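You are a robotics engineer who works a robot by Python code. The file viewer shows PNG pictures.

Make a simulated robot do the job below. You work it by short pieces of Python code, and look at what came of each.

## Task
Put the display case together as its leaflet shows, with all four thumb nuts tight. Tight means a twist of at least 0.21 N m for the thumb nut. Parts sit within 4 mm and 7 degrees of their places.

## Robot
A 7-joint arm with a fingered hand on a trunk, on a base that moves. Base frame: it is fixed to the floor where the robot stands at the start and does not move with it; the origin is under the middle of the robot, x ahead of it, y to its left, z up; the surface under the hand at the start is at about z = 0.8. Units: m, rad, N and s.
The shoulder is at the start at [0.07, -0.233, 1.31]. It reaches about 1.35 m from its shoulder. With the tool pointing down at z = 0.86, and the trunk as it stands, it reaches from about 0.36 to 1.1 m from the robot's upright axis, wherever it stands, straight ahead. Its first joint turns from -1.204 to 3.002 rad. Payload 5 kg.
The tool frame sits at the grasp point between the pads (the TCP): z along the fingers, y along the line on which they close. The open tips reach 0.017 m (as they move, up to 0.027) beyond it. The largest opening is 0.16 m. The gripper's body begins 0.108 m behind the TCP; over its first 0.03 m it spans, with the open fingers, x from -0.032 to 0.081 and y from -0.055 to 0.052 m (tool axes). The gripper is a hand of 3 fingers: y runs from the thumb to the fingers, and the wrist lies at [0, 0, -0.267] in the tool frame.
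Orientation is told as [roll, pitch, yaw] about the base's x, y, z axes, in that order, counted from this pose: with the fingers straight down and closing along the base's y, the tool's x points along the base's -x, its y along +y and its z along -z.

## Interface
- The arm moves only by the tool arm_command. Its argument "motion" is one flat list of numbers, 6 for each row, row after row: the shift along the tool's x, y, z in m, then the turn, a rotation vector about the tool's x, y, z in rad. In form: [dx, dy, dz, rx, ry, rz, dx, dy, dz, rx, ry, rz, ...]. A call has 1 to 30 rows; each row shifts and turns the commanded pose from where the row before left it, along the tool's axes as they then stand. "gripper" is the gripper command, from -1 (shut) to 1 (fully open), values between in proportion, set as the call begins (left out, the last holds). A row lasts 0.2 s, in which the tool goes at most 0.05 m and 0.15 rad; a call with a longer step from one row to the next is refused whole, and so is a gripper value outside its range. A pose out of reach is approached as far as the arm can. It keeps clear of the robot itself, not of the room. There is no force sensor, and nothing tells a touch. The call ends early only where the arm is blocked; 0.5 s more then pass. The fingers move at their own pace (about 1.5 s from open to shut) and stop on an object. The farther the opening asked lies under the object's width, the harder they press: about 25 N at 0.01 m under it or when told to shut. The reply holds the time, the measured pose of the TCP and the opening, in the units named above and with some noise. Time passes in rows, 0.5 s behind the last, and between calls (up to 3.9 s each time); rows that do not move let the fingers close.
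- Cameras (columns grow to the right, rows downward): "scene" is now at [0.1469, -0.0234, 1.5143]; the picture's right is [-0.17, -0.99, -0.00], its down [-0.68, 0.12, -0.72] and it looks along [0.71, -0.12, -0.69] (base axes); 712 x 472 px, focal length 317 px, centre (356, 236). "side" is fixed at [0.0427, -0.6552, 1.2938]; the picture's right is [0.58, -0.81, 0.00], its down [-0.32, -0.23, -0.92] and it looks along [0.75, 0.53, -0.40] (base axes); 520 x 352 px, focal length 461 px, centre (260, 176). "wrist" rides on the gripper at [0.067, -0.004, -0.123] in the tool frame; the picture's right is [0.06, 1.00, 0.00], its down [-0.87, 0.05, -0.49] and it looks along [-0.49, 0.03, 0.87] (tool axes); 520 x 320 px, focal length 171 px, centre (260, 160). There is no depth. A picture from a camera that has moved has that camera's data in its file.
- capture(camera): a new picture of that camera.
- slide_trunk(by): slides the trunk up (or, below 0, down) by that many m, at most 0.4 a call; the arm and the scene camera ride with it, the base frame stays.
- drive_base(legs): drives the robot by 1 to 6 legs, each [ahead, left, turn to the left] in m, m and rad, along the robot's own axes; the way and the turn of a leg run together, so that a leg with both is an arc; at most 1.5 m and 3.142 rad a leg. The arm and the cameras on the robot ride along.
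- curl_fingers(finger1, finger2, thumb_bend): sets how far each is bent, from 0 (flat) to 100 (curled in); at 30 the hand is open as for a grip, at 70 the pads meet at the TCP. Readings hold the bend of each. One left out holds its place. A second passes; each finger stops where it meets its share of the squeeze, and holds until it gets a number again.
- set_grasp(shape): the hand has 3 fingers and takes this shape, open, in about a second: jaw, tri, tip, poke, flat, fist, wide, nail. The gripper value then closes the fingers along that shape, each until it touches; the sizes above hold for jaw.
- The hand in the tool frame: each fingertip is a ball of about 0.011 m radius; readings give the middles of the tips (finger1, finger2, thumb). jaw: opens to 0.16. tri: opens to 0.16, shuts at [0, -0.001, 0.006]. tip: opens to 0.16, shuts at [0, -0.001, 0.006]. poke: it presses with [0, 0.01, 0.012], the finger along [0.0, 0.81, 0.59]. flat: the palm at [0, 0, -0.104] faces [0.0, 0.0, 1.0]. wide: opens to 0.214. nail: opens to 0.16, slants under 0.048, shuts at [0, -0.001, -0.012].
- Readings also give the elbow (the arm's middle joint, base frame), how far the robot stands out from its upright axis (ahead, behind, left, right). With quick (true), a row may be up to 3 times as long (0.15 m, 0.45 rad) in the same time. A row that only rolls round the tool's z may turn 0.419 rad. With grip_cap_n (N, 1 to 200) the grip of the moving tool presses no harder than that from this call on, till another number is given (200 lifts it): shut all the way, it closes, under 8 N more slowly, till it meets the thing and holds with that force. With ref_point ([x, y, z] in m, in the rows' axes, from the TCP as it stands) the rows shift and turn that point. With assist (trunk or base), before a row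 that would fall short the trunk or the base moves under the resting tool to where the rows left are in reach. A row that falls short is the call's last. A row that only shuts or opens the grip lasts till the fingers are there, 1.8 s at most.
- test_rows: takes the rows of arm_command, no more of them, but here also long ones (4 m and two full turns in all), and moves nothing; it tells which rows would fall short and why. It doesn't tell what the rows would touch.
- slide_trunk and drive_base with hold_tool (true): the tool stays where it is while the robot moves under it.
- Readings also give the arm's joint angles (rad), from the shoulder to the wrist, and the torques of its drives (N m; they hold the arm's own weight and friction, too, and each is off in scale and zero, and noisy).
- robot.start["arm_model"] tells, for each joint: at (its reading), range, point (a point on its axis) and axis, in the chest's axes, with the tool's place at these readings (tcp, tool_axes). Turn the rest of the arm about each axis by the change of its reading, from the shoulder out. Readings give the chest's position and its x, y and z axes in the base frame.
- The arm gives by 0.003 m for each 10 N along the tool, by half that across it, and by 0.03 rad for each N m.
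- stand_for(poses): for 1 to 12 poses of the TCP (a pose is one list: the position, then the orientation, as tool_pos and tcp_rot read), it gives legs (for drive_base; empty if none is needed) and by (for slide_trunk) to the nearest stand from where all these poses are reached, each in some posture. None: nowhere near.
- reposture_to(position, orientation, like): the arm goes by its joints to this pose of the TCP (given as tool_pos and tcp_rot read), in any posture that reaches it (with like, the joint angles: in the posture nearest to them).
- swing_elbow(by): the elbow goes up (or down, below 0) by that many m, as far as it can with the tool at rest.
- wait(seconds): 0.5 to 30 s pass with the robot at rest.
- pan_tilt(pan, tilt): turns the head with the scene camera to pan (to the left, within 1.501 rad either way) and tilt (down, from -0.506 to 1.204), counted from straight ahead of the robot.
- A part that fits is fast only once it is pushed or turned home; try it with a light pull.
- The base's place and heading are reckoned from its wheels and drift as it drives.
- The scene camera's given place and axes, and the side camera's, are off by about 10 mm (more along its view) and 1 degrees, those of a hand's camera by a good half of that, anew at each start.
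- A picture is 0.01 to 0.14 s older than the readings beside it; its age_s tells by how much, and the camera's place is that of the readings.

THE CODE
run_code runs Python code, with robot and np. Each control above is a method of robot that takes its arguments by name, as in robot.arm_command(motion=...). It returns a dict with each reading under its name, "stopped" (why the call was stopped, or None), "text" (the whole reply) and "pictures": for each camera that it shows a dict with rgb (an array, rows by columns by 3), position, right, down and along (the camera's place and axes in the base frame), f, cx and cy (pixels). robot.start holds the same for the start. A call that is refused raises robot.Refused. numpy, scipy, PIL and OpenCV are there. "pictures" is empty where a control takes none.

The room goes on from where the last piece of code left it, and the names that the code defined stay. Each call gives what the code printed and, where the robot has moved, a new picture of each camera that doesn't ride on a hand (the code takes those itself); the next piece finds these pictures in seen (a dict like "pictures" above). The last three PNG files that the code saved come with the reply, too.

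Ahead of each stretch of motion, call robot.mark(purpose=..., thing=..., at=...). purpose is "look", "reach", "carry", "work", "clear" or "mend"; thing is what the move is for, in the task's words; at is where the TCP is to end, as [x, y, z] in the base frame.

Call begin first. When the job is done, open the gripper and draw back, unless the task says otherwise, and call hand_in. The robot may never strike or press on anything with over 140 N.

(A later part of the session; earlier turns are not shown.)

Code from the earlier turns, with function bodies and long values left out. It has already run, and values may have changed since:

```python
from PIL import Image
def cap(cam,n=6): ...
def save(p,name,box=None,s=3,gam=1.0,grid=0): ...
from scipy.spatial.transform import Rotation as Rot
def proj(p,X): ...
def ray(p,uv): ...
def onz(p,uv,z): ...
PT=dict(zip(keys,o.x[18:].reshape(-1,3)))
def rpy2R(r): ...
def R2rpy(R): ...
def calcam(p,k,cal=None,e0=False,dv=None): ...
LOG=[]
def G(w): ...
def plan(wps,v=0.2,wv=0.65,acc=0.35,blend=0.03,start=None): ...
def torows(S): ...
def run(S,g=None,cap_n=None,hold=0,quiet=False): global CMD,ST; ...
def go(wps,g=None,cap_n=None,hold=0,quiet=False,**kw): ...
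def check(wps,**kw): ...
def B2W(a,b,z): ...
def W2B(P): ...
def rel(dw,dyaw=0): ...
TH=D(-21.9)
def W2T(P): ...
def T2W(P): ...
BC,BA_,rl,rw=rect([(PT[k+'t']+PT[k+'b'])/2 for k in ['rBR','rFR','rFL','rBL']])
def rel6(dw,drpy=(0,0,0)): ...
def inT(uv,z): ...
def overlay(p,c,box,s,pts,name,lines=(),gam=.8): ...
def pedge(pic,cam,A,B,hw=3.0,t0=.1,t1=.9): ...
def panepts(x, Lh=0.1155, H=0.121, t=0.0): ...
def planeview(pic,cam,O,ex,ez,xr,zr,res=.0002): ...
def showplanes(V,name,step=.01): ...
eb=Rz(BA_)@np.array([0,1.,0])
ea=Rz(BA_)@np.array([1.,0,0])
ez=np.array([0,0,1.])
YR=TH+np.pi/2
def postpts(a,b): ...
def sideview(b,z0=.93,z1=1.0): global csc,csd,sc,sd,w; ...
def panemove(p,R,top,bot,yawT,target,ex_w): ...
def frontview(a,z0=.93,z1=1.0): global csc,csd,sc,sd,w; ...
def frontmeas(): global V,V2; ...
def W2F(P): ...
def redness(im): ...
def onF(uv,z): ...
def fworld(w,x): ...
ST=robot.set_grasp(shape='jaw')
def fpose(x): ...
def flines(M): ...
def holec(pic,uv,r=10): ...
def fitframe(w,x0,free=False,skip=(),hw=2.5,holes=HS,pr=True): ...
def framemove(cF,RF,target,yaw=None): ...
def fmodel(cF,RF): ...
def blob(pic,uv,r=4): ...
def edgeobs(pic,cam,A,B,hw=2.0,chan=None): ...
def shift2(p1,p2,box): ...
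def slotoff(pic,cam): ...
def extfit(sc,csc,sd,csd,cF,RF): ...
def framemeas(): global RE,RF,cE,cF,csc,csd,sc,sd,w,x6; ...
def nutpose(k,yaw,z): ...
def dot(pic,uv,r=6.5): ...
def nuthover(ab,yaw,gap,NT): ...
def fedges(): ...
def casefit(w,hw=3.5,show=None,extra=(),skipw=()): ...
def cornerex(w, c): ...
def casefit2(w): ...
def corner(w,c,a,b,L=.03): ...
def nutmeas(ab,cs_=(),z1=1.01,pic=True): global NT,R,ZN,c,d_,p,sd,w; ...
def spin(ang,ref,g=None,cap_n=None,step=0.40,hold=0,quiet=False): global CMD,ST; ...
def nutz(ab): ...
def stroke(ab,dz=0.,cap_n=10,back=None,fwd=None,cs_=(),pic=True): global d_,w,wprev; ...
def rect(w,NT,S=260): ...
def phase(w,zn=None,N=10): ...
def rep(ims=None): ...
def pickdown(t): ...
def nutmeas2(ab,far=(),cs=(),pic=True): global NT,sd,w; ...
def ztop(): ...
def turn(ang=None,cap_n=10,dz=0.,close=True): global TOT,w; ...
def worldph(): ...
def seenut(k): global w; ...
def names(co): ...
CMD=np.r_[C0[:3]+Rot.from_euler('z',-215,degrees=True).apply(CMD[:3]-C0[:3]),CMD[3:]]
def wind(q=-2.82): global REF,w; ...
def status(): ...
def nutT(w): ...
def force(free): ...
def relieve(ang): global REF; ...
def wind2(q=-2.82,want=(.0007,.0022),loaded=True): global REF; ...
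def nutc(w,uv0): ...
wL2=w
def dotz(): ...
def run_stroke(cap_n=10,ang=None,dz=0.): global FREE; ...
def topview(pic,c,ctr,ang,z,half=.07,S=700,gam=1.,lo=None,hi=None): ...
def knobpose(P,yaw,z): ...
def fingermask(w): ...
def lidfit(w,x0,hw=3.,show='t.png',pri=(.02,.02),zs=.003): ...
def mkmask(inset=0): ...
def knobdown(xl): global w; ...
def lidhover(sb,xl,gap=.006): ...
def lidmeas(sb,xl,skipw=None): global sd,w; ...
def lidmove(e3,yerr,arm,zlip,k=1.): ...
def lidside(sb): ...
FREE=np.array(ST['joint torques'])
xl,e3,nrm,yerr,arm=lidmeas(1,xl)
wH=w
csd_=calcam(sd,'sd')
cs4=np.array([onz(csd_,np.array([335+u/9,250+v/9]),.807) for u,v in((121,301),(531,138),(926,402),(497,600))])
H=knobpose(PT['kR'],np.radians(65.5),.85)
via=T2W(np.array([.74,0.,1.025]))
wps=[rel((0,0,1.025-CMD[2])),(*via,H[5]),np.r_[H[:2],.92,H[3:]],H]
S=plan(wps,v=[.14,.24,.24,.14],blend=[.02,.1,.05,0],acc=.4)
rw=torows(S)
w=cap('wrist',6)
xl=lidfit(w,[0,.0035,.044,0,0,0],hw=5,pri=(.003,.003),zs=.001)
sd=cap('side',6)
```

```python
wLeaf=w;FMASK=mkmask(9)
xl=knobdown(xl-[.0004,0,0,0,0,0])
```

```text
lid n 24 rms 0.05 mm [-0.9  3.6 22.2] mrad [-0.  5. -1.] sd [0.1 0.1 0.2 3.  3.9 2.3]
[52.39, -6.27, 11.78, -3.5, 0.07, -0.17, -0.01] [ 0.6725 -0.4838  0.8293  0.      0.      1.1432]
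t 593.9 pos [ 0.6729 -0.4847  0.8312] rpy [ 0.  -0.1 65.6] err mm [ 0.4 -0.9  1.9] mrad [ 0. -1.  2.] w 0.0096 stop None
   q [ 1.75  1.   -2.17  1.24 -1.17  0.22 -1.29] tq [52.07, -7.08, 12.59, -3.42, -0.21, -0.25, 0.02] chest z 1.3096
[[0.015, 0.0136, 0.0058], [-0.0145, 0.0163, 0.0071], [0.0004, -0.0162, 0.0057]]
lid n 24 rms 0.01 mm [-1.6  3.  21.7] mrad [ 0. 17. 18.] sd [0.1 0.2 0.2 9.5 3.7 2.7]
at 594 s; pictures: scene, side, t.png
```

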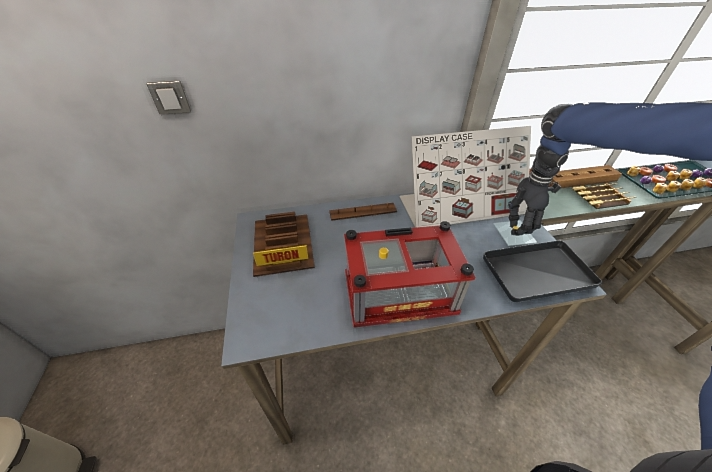

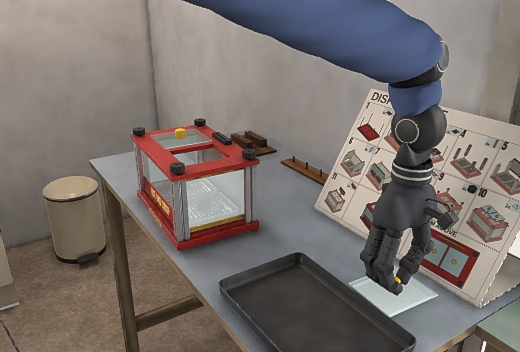

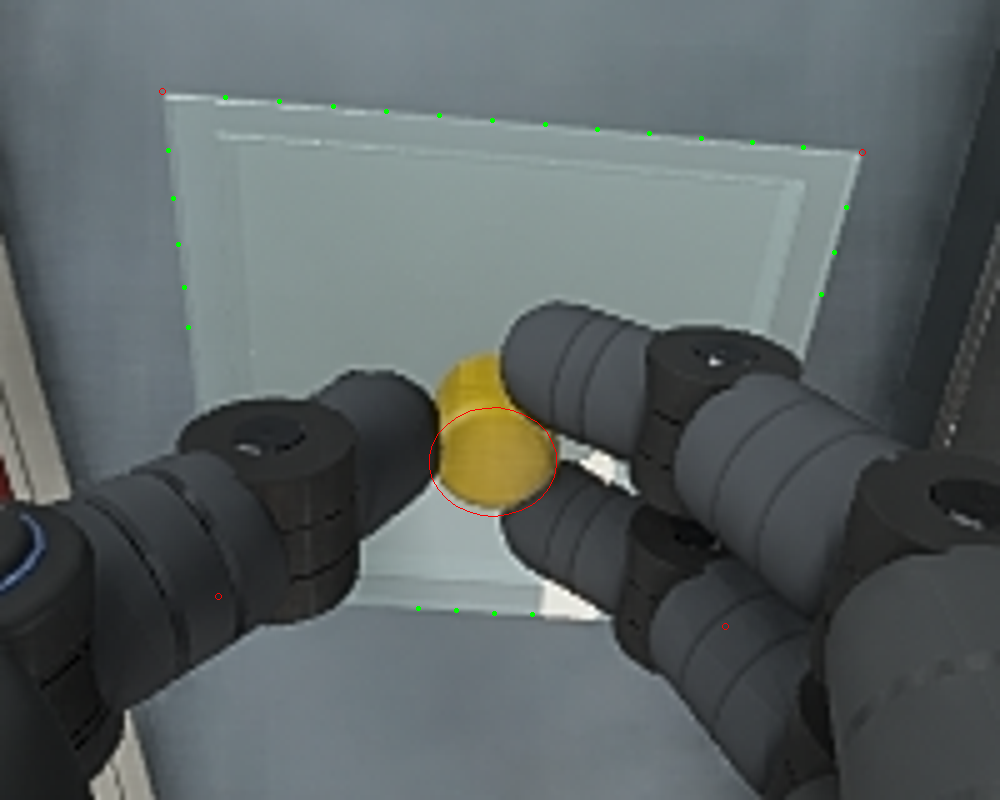

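```python
Hh=lidhover(-1,xl,gap=.006)+[.0015,0,0,0,0,.01];print(Hh)
via=T2W(np.array([.72,-.04,1.03]))
wps=[rel((0,0,.09)),(*via,Hh[5]),np.r_[Hh[:2],1.03,Hh[3:]],Hh]
check(wps)
S=plan(wps,v=[.14,.22,.2,.08],blend=[.045,.06,.022,0],acc=.3);print(np.array([np.r_[W2B(s[:3]),W2T(s[:3])[:2]] for s in S]).round(3))
robot.mark(purpose='carry',thing='right lid',at=[float(x) for x in np.r_[Hh[:2],.984]])
run(S)
xl,e3,nrm,yerr,arm=lidmeas(-1,xl,skipw=(-1,1));lidside(-1)
```

```text
[ 0.6722 -0.0564  0.994   0.      0.      1.157 ]
18 rows; every row is in reach
[[ 0.183 -0.441  0.829  0.804 -0.198]
 [ 0.183 -0.441  0.836  0.804 -0.198]
 [ 0.183 -0.441  0.854  0.804 -0.198]
 [ 0.183 -0.441  0.881  0.804 -0.198]
 [ 0.179 -0.434  0.911  0.801 -0.191]
 [ 0.166 -0.413  0.939  0.789 -0.169]
 [ 0.147 -0.382  0.962  0.772 -0.137]
 [ 0.128 -0.351  0.985  0.755 -0.105]
 [ 0.109 -0.319  1.007  0.738 -0.072]
 [ 0.091 -0.285  1.022  0.722 -0.037]
 [ 0.075 -0.249  1.029  0.708 -0.   ]
 [ 0.06  -0.212  1.03   0.696  0.037]
 [ 0.046 -0.176  1.03   0.684  0.075]
 [ 0.032 -0.139  1.03   0.672  0.112]
 [ 0.018 -0.103  1.03   0.66   0.149]
 [ 0.006 -0.07   1.03   0.65   0.183]
 [-0.    -0.055  1.016  0.645  0.198]
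 [-0.    -0.054  1.     0.645  0.198]
 [-0.    -0.054  0.994  0.645  0.198]]
t 597.9 pos [ 0.6754 -0.0567  0.9966] rpy [ 0.1  0.2 66.1] err mm [ 3.2 -0.3  2.6] mrad [ 1.  4. -4.] w 0.0099 stop None
   q [ 2.09  0.86 -2.15  2.14 -1.25  0.18 -0.34] tq [46.47, -10.25, 12.31, -3.2, 0.04, -0.22, -0.14] chest z 1.3072
lid n 22 rms 0.04 mm [-1.2  3.1 21.4] mrad [54. 40. 14.] sd [ 0.1  0.7  0.5 43.2  4.9  7.6]
casefit n 24 rms 0.04 shift [ 1.4 -1.   0.4] rot [ 2.5  2.3 -4.9] sd [0.7 0.4 0.1] tool [  4.5 -54.5 997. ] real-cmd [ 4.2 -2.   3. ]
lip centre [1.8 0.8 7.8] tilt a,b mrad -57 32 yaw mrad 17
at 598 s; pictures: scene, side, w.png, sd.png, s.png
```

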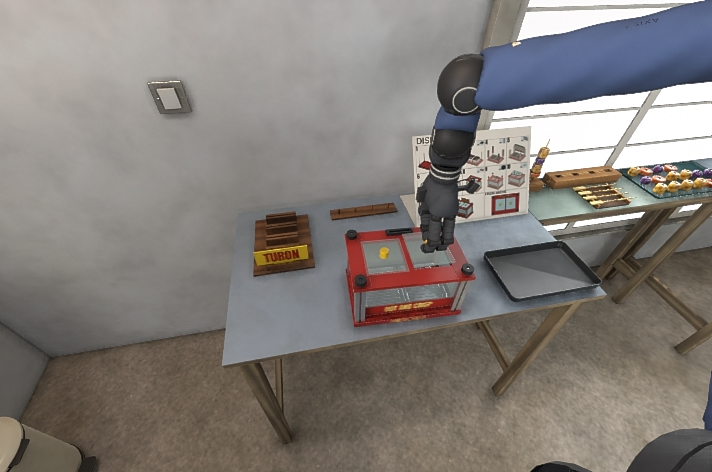

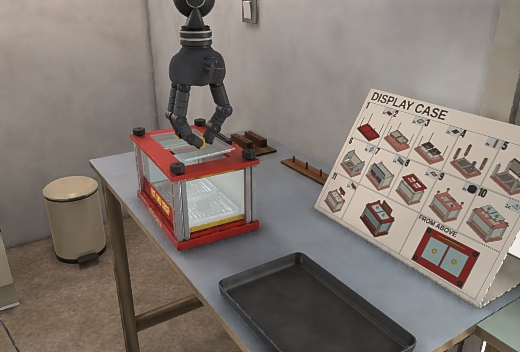

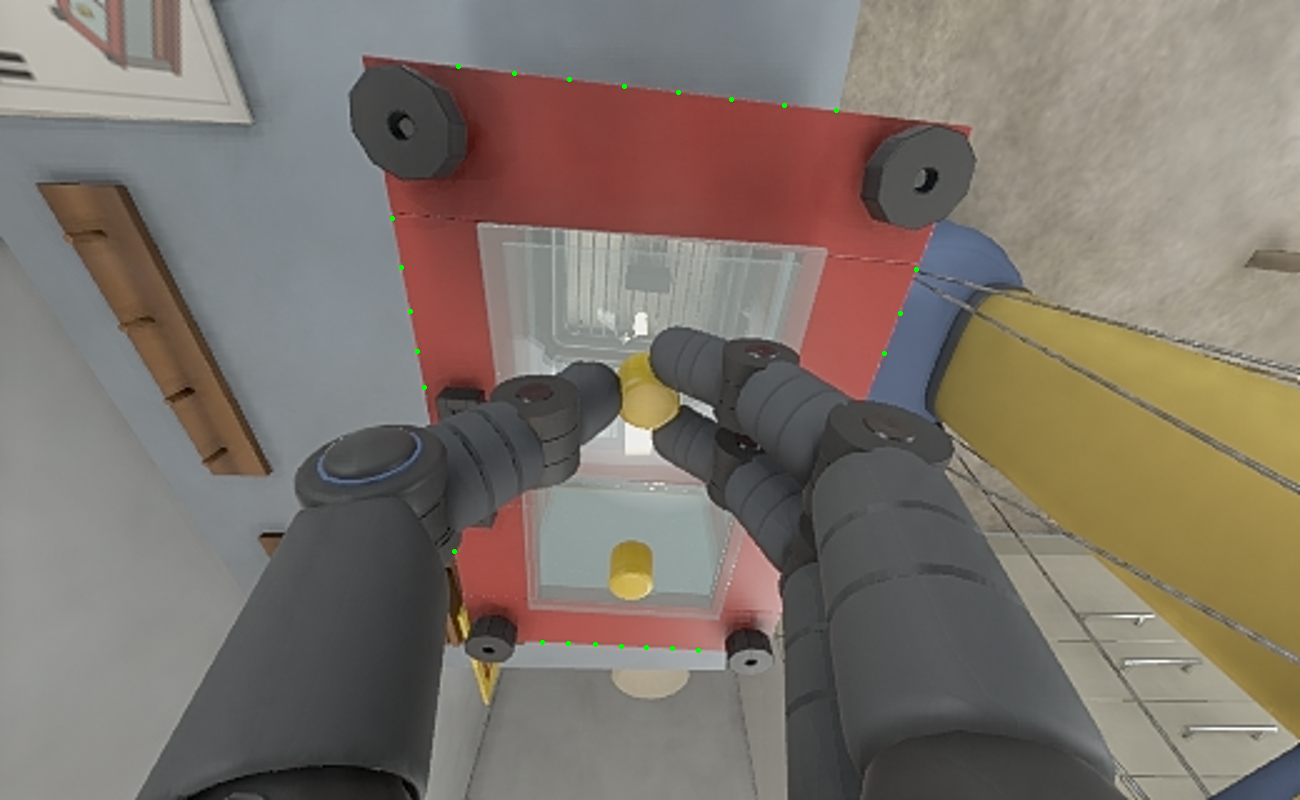

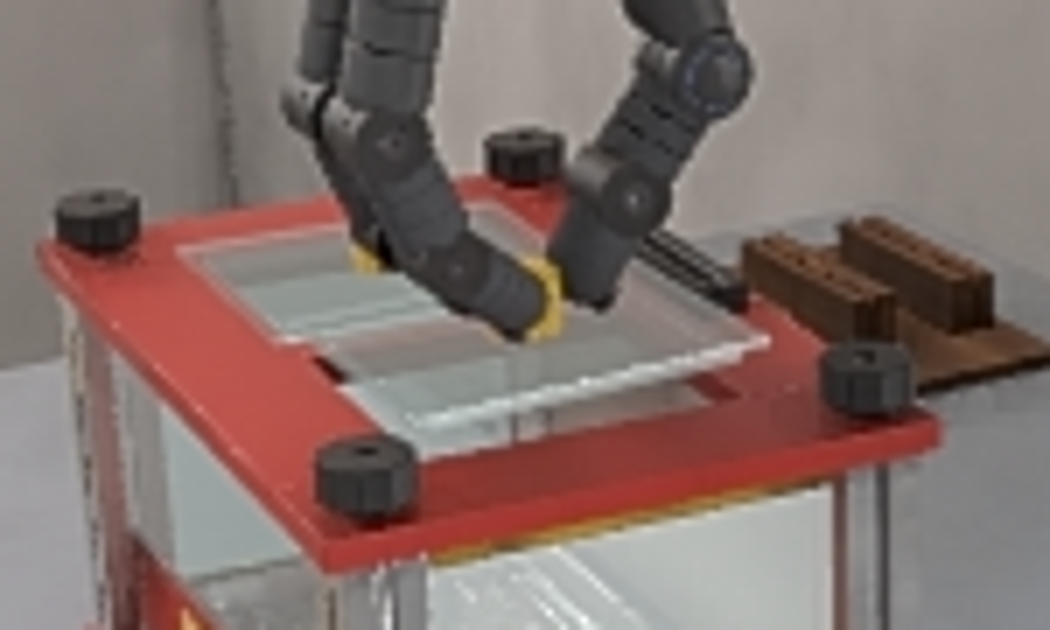

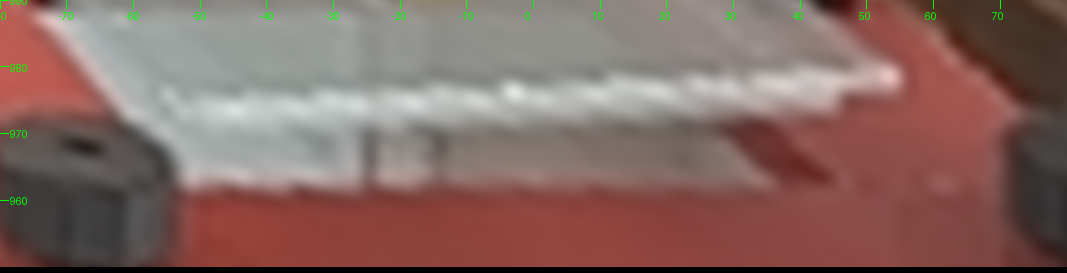

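```python
def lidmove2(e3,nrm,yerr,arm,zlip,k=1.,kt=.8):
    Q=Rot.from_euler('z',-yerr)*Rot.from_rotvec(np.cross(nrm,ez)*kt)
    d=-(ea*e3[0]+eb*e3[1])*k+ez*(zlip-e3[2])+arm-Q.apply(arm);e=R2rpy(Q.as_matrix()@rpy2R(CMD[3:]))
    return np.r_[CMD[:3]+d,e]
tg=lidmove2(e3,nrm,yerr,arm,.0025,.8);print(tg,CMD)
go([tg],v=.03)
xl,e3,nrm,yerr,arm=lidmeas(-1,xl,skipw=(-1,1));lidside(-1)
```

```text
[ 0.6714 -0.0576  0.9885  0.0448 -0.027   1.1393] [ 0.6722 -0.0564  0.994   0.      0.      1.157 ]
t 599.0 pos [ 0.6739 -0.0576  0.991 ] rpy [ 2.5 -1.4 65.1] err mm [ 2.5 -0.   2.5] mrad [-2.  2. -2.] w 0.0099 stop None
   q [ 2.08  0.87 -2.15  2.12 -1.25  0.22 -0.36] tq [46.14, -10.91, 12.95, -4.0, 0.02, -0.1, 0.04] chest z 1.3072
lid n 24 rms 0.03 mm [-1.2  3.  21.1] mrad [53. 30. 14.] sd [ 0.1  0.4  0.3 27.4  4.7  5.2]
casefit n 26 rms 0.05 shift [ 1.2 -2.1 -0. ] rot [ 1.8  2.1 -5.8] sd [0.7 0.3 0.2] tool [  2.6 -56.3 990.7] real-cmd [ 2.5 -1.6  2.3]
lip centre [-1.2 -0.1  2. ] tilt a,b mrad -12 -5 yaw mrad 0
at 599 s; pictures: scene, side, w.png, sd.png, s.png
```

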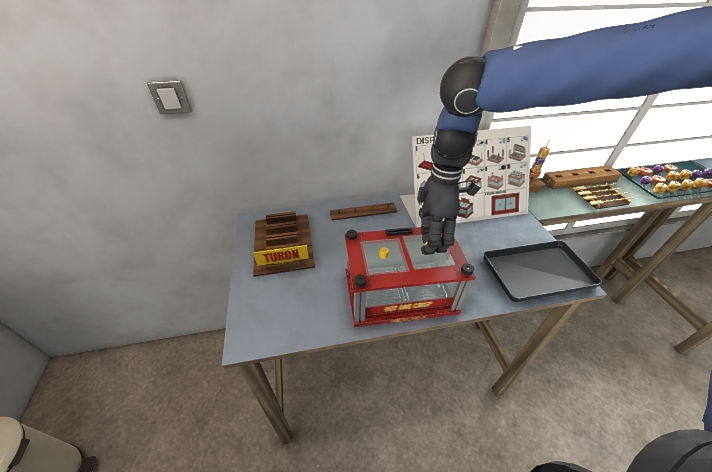

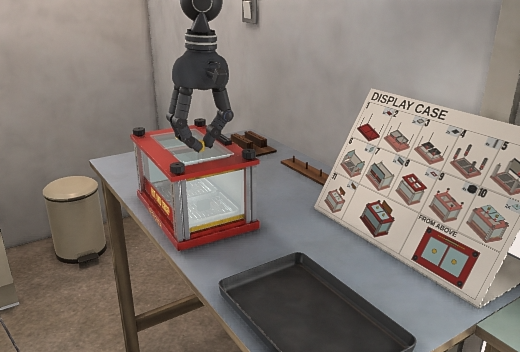

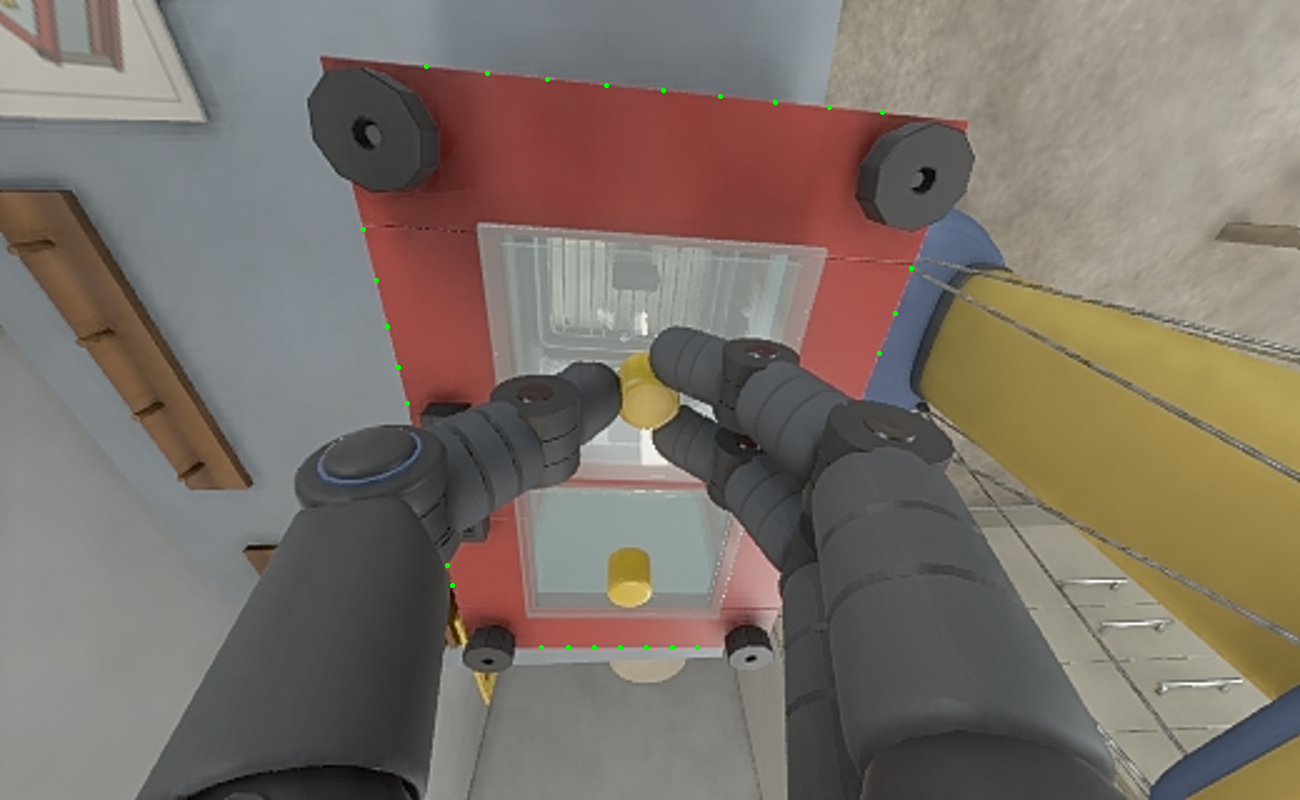

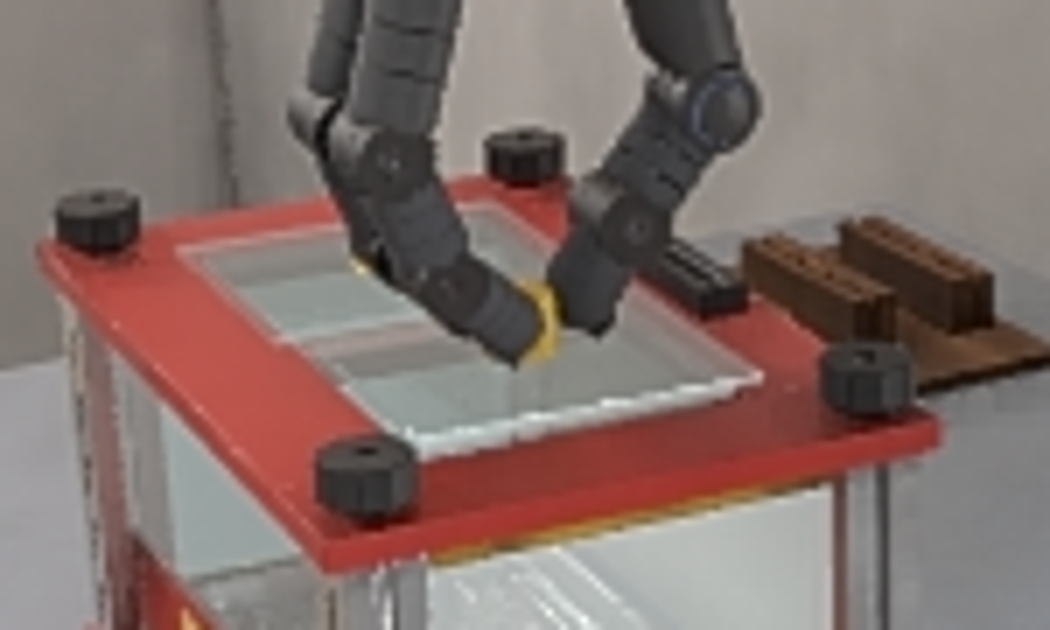

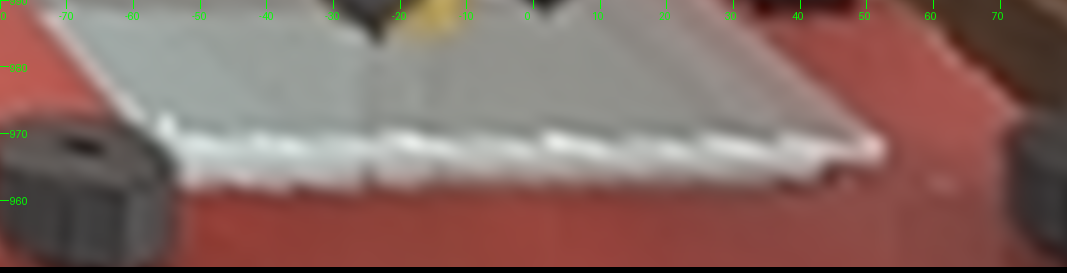

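```python
FREE=np.array(ST['joint torques'])
go([lidmove(e3,yerr,arm,-.0044,.5)],v=.015)
xl,e3,nrm,yerr,arm=lidmeas(-1,xl,skipw=(-1,1));lidside(-1);print(force(FREE))
```

```text
t 599.9 pos [ 0.6748 -0.0578  0.9831] rpy [ 2.5 -1.4 65.1] err mm [ 2.8 -0.   1.1] mrad [-2.  2. -3.] w 0.0088 stop None
   q [ 2.06  0.87 -2.15  2.11 -1.24  0.22 -0.36] tq [44.86, -10.17, 12.22, -3.68, 0.29, -0.38, -0.08] chest z 1.3073
lid n 24 rms 0.04 mm [-0.8  3.4 20.8] mrad [63. 30. 10.] sd [ 0.1  0.4  0.3 27.3  4.9  5.1]
casefit n 25 rms 0.04 shift [-0.2 -1.5 -0.2] rot [ 3.5  0.4 -3.8] sd [0.6 0.3 0.1] tool [  4.5 -55.9 984.8] real-cmd [ 3.8 -1.8  2.8]
lip centre [ 0.4 -0.1 -3.6] tilt a,b mrad -22 -4 yaw mrad 3
[ 1.0392 -0.01   -3.1621]
at 600 s; pictures: scene, side, w.png, sd.png, s.png
```

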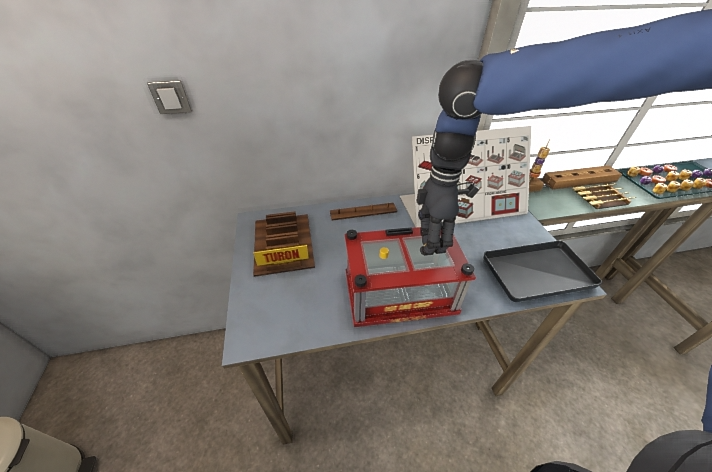

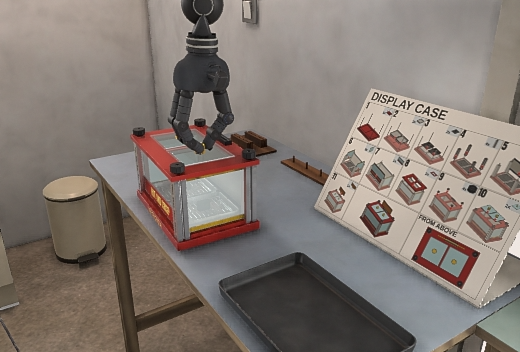

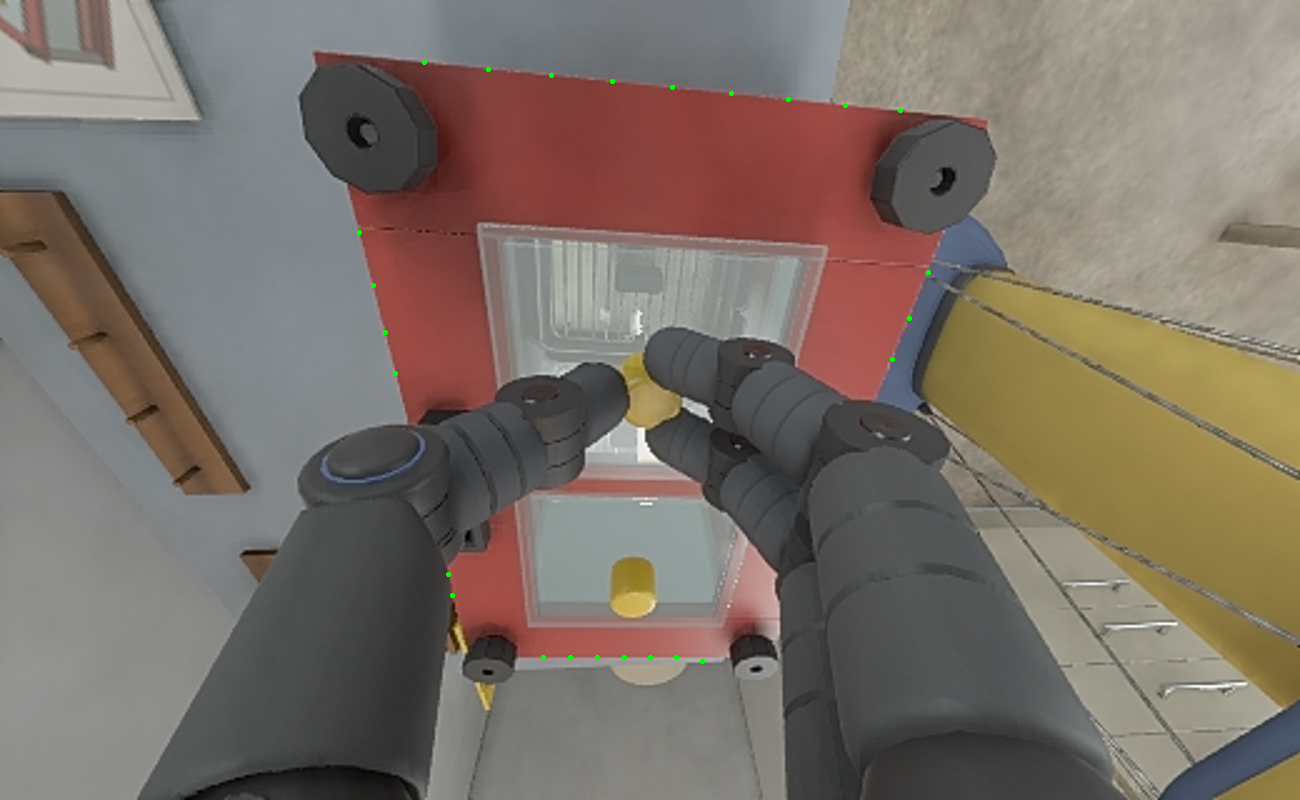

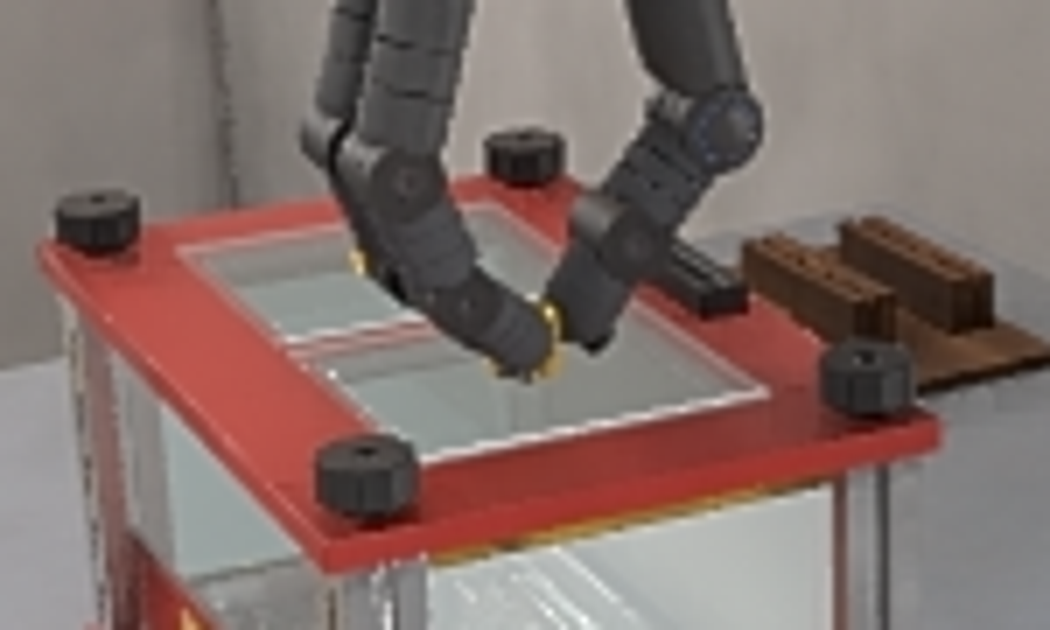

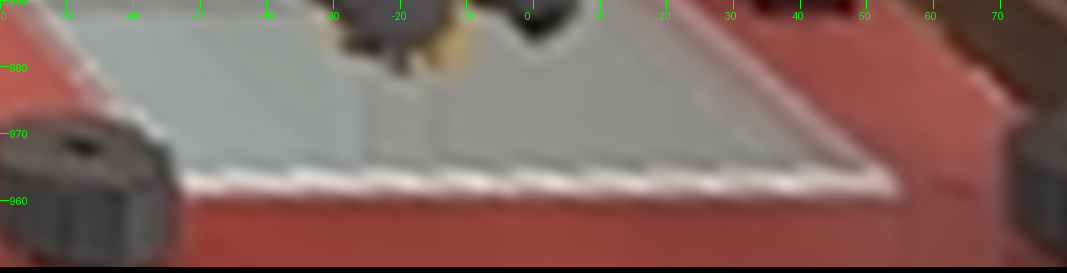

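```python
sc=cap('scene',10);csc=calcam(sc,'sc')
ta=np.array([np.cos(TH),np.sin(TH),0]);tb=np.array([-np.sin(TH),np.cos(TH),0])
SG=T2W(np.array([.8055,.563,0]))
showplanes([planeview(sc,csc,SG,-tb,ez,(-.1,.1),(.79,.90),.0002)],'s.png')
ZPRI=None;cH,pH,RH=casefit(wH,skipw=(1,))
ims=[topview(wH,cH,B2W(.074,0,0),BA_+np.pi/2,z_,half=.045,S=630,lo=0,hi=120,gam=.7) for z_ in(.9673,.9703)]
Image.fromarray(np.concatenate([np.array(i_) for i_ in ims],1)).save('t.png')
sd=cap('side',10);csd=calcam(sd,'sd');save(sd,'sd.png',(205,122,240,152),26,.55)
```

```text
casefit n 18 rms 0.06 shift [ 1.  -2.2  1.2] rot [ 1.1 -0.1 -1. ] sd [0.6 0.7 0.4] tool [  3.6  53.6 984.4] real-cmd [49.9 97.6  2.4]
at 600 s; pictures: s.png, t.png, sd.png
```

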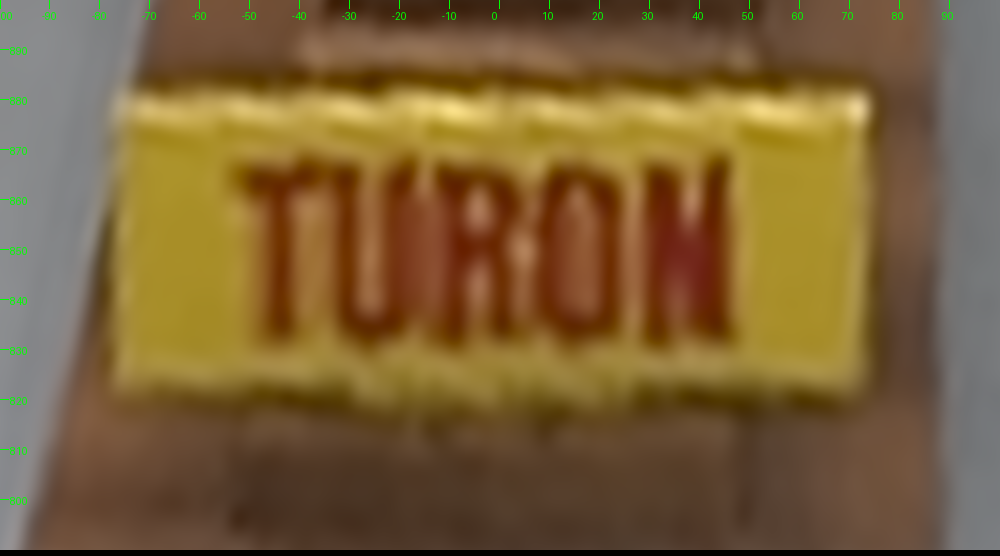

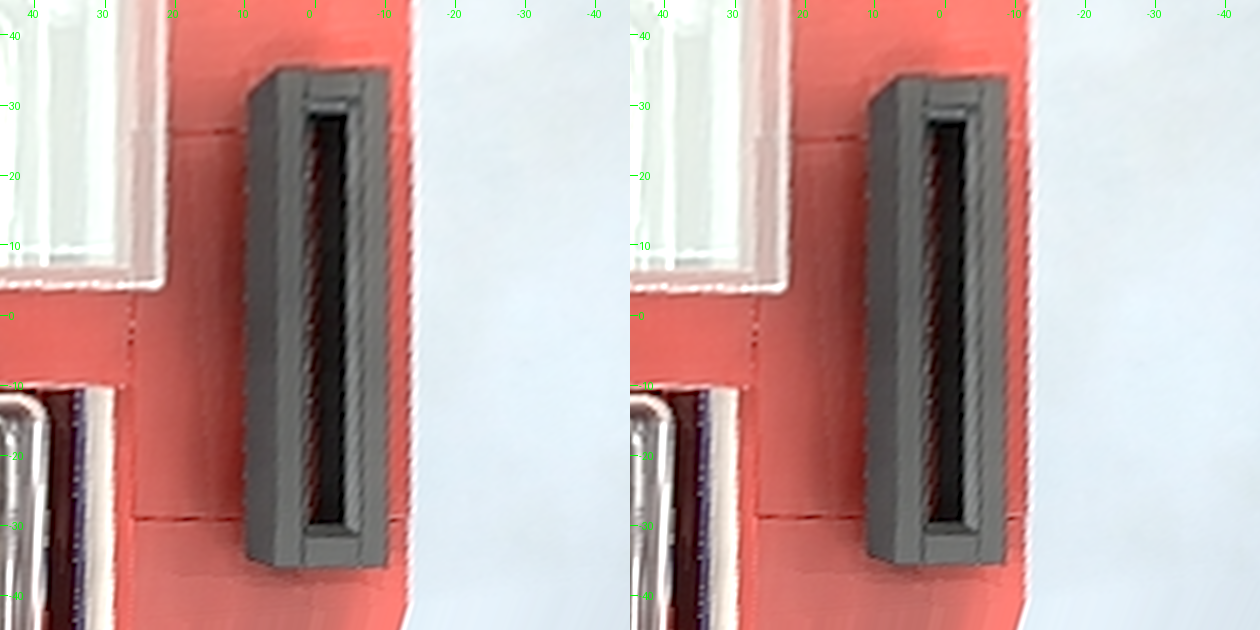

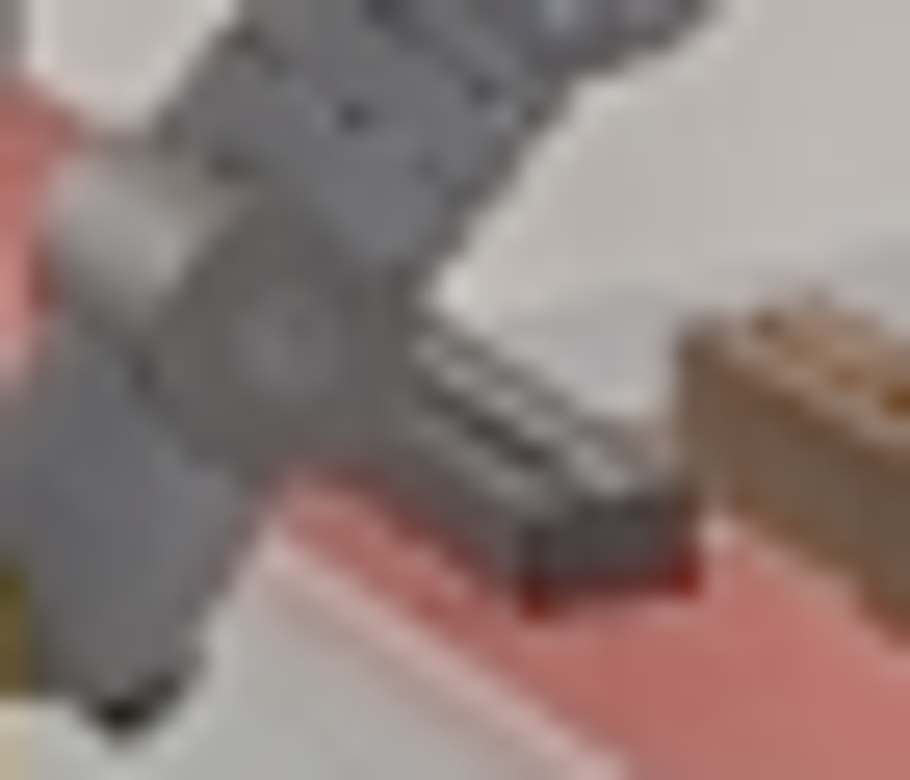

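```python
for c_,r in LOG:
    T_=W2T(c_[:3])
    if T_[1]>.5 and T_[0]>.83 and 150<r['t']<275: print(r['t'],T_.round(4),c_[3:].round(3),r['gripper_width'],r['fingertips'] if r['gripper_width']<.03 else '')
print(YR)
c2=calcam(wL2,'w');save(wL2,'w.png',(380,180,480,290),8,.8,10)
for k in('sgL','sgR'): print(proj(c2,PT[k]))
```

```text
177.3 [1.0124 0.5624 0.97  ] [0.    0.    1.189] 0.0503 
178.6 [1.0124 0.5644 0.922 ] [0.    0.    1.189] 0.0173 [[0.0144, 0.0176, 0.005], [-0.015, 0.0183, 0.0059], [0.0, -0.0183, 0.0035]]
180.1 [1.0124 0.5644 0.922 ] [0.    0.    1.189] 0.0 [[0.0151, 0.0096, 0.0065], [-0.0148, 0.0089, 0.0061], [0.0005, -0.0101, 0.0042]]
180.6 [1.0124 0.5644 0.922 ] [0.    0.    1.189] 0.0 [[0.0151, 0.0096, 0.0065], [-0.0148, 0.0089, 0.0061], [0.0005, -0.0101, 0.0042]]
196.0 [0.9608 0.5644 0.921 ] [0.    0.    1.189] 0.0186 [[0.0147, 0.0189, 0.0057], [-0.0157, 0.0186, 0.0053], [-0.0006, -0.0214, 0.0043]]
197.6 [0.9608 0.5644 0.921 ] [0.    0.    1.189] 0.0012 [[0.0149, 0.0075, 0.0055], [-0.0147, 0.0087, 0.0055], [0.0, -0.0119, 0.0038]]
198.1 [0.9608 0.5644 0.921 ] [0.    0.    1.189] 0.001 [[0.0149, 0.0075, 0.0055], [-0.0147, 0.0087, 0.0055], [0.0, -0.0119, 0.0038]]
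216.2 [0.9095 0.5654 0.921 ] [0.    0.    1.189] 0.0178 [[0.0152, 0.0195, 0.0057], [-0.0148, 0.0187, 0.0055], [-0.0009, -0.0212, 0.005]]
216.7 [0.9067 0.5644 0.921 ] [0.    0.    1.189] 0.0178 [[0.0152, 0.0195, 0.0057], [-0.0148, 0.0187, 0.0055], [-0.0009, -0.0212, 0.005]]
218.2 [0.9067 0.5644 0.921 ] [0.    0.    1.189] 0.0 [[0.015, 0.0098, 0.0061], [-0.0147, 0.0095, 0.0058], [0.0003, -0.0102, 0.0038]]
218.7 [0.9067 0.5644 0.921 ] [0.    0.    1.189] 0.0 [[0.015, 0.0098, 0.0061], [-0.0147, 0.0095, 0.0058], [0.0003, -0.0102, 0.0038]]
235.2 [0.8567 0.5644 0.921 ] [0.    0.    1.189] 0.0184 [[0.0153, 0.0196, 0.0066], [-0.0149, 0.0199, 0.0074], [0.0001, -0.0203, 0.0057]]
235.9 [0.8547 0.5644 0.921 ] [0.    0.    1.189] 0.0184 [[0.0153, 0.0196, 0.0066], [-0.0149, 0.0199, 0.0074], [0.0001, -0.0203, 0.0057]]
237.3 [0.8547 0.5644 0.921 ] [0.    0.    1.189] 0.0 [[0.015, 0.0097, 0.0057], [-0.0156, 0.0095, 0.0051], [0.0005, -0.0098, 0.0037]]
237.8 [0.8547 0.5644 0.921 ] [0.    0.    1.189] 0.0 [[0.015, 0.0097, 0.0057], [-0.0156, 0.0095, 0.0051], [0.0005, -0.0098, 0.0037]]
1.1885692206081384
[392.0768 321.1996]
[460.0899 248.3631]
at 600 s; pictures: w.png
```

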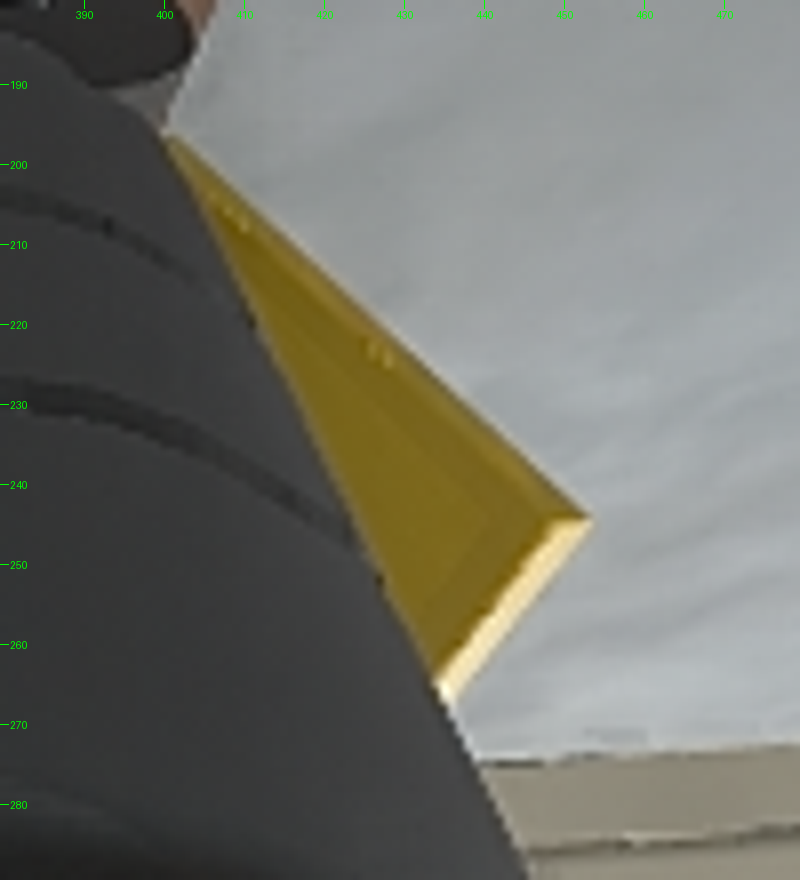

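```python
def tri(obs):
    A=np.zeros((3,3));b=np.zeros(3)
    for c_,uv in obs:
        d=ray(c_,np.array(uv,float));d=d/np.linalg.norm(d);M=np.eye(3)-np.outer(d,d);A+=M;b+=M@c_['position']
    X=np.linalg.solve(A,b);return X,[(proj(c_,X)-uv).round(1) for c_,uv in obs]
X,er=tri([(c2,(451.3,244.4)),(csc,proj(csc,SG-tb*.074+ez*.8785))]);print(W2T(X),er)
robot.mark(purpose='clear',thing='right lid',at=[float(CMD[0]),float(CMD[1]),1.03])
run(np.array([CMD,rel6((0,0,.002))]),g=G(.034),hold=3,quiet=True);print(ST['fingertips'])
aS=W2T(X)[0]-.001;H=np.r_[T2W(np.array([aS,.5644,.905])),0,0,YR]
via=T2W(np.array([.76,.46,1.03]))
wps=[np.r_[CMD[:2],1.03,0,0,CMD[5]],np.r_[via,0,0,YR],np.r_[H[:2],.96,H[3:]],H]
check(wps)
S=plan(wps,v=[.14,.24,.2,.12],blend=[.018,.06,.03,0],acc=.4);print(np.array([W2T(s[:3]) for s in S]).round(3))
robot.mark(purpose='reach',thing='sign',at=[float(x) for x in np.r_[H[:2],.873]])
run(S)
w=cap('wrist',6);save(w,'w.png',None,2,.8)
sd=cap('side',6);save(sd,'sd.png',(125,100,275,190),7,.9)
```

```text
[0.8057 0.4899 0.8794] [array([ 0.6, -1.5]), array([-0.3, -0.2])]
[[0.0153, 0.0277, 0.0058], [-0.0149, 0.028, 0.0057], [0.0002, -0.0277, 0.0053]]
16 rows; every row is in reach
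[[0.645 0.197 0.984]
 [0.645 0.197 0.992]
 [0.645 0.197 1.014]
 [0.656 0.221 1.03 ]
 [0.674 0.263 1.03 ]
 [0.692 0.305 1.03 ]
 [0.711 0.347 1.03 ]
 [0.729 0.389 1.03 ]
 [0.747 0.43  1.028]
 [0.763 0.468 1.019]
 [0.778 0.502 1.002]
 [0.791 0.532 0.982]
 [0.802 0.557 0.96 ]
 [0.805 0.564 0.934]
 [0.805 0.564 0.913]
 [0.805 0.564 0.905]]
t 605.1 pos [0.9605 0.2243 0.9062] rpy [ 0.  -0.4 68.1] err mm [3.4 0.8 1.2] mrad [ 0. -7.  0.] w 0.0337 stop None
   q [ 1.82  0.16 -2.05  1.57 -1.13  0.25 -0.18] tq [64.23, 2.35, 12.83, -5.04, 0.01, -0.26, -0.11] chest z 1.3106
at 605 s; pictures: scene, side, w.png, sd.png
```

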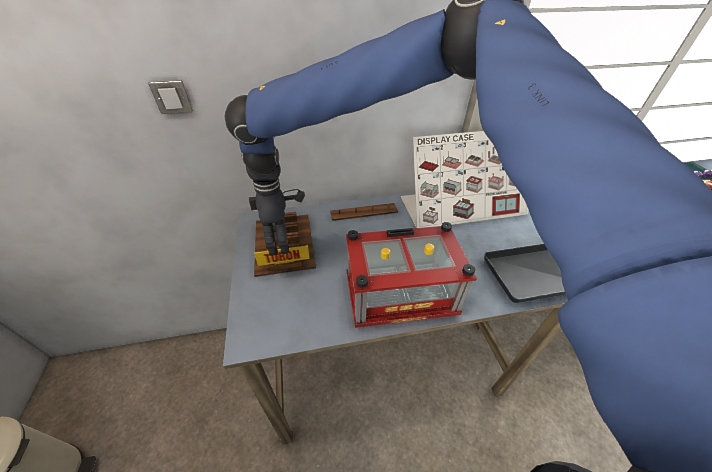

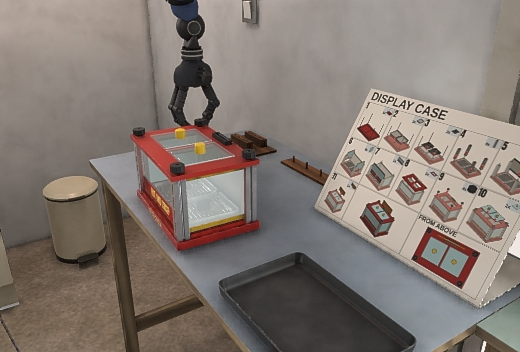

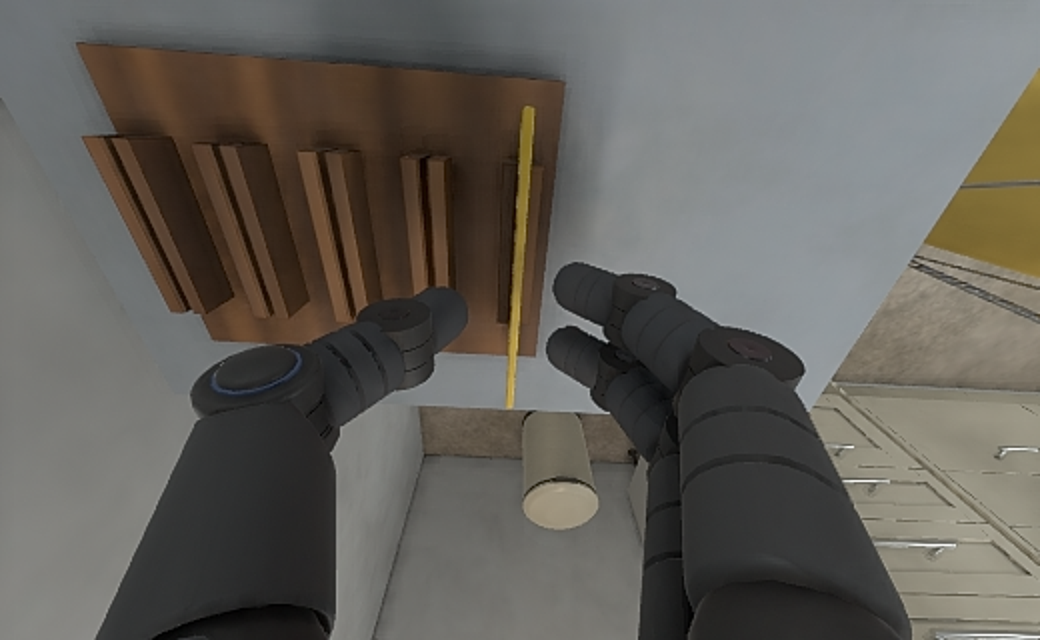

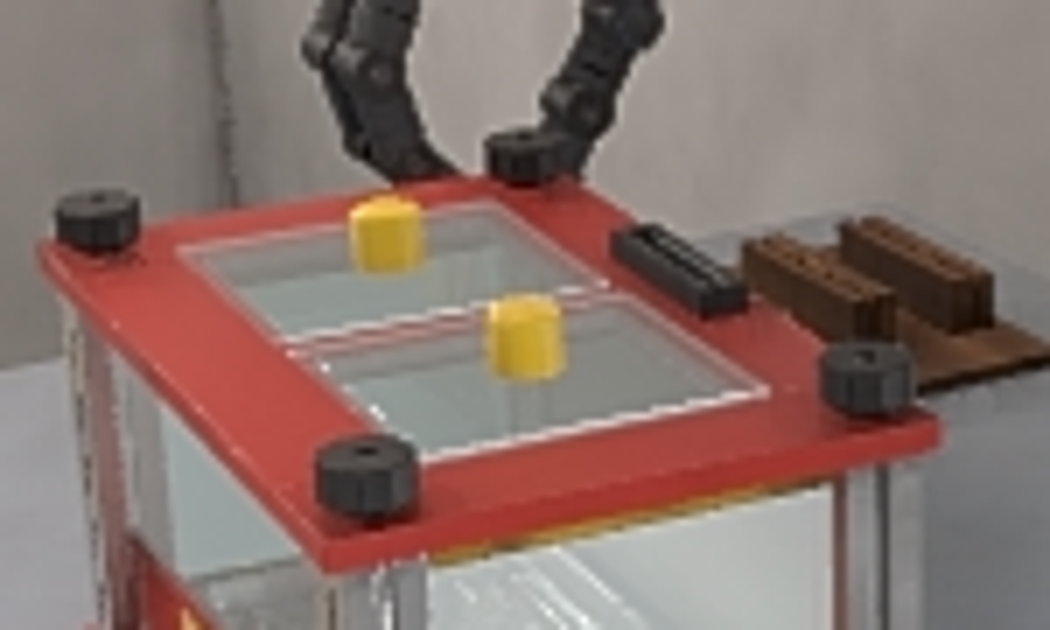

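```python
def yel(a): return ((a[...,0]+a[...,1])/2-a[...,2])/(a.sum(-1)/3+15)
def signtop(w,u0=(264.3,255.3),v0=(53,204),z=.027,pr=True):
    Y=yel(w['rgb']);P=[]
    for v in range(0,320):
        uc=u0[0]+(u0[1]-u0[0])*(v-v0[0])/(v0[1]-v0[0]);us=np.arange(int(uc)-8,int(uc)+9);y=np.clip((Y[v,us]-.42)/.3,0,1)*(w['rgb'][v,us,1]>.72*w['rgb'][v,us,0])
        if y.sum()>.8: P.append(((y*(us+.5)).sum()/y.sum(),v+.5,y.sum()))
    P=np.array(P);k=np.polyfit(P[3:-3,1],P[3:-3,0],1);va,vb=P[0,1]-.5,P[-1,1]+.5
    A=inT(np.array([np.polyval(k,va),va]),z);B=inT(np.array([np.polyval(k,vb),vb]),z)
    if pr: print('ends v',va,vb,'widths',P[[5,len(P)//2,-5],2].round(1),A.round(4),B.round(4),'len',np.linalg.norm(A-B).round(4),'mid',((A+B)/2).round(4),'yaw',round((A[1]-B[1])/(A[0]-B[0]),4))
    return A,B
for z_ in(.025,.027,.029): A_,B_=signtop(w,z=z_)
save(w,'w.png',(245,45,285,75),16,.8,5);save(w,'w2.png',(235,185,275,215),16,.8,5)
```

```text
ends v 53.0 203.0 widths [5.4 3.5 2.3] [0.0757 0.0024 0.025 ] [-0.0694  0.0022  0.025 ] len 0.1451 mid [0.0032 0.0023 0.025 ] yaw 0.0011
ends v 53.0 203.0 widths [5.4 3.5 2.3] [0.0758 0.0025 0.027 ] [-0.0713  0.0023  0.027 ] len 0.1471 mid [0.0022 0.0024 0.027 ] yaw 0.0011
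ends v 53.0 203.0 widths [5.4 3.5 2.3] [0.0759 0.0025 0.029 ] [-0.0733  0.0023  0.029 ] len 0.1492 mid [0.0013 0.0024 0.029 ] yaw 0.0011
at 605 s; pictures: w.png, w2.png
```

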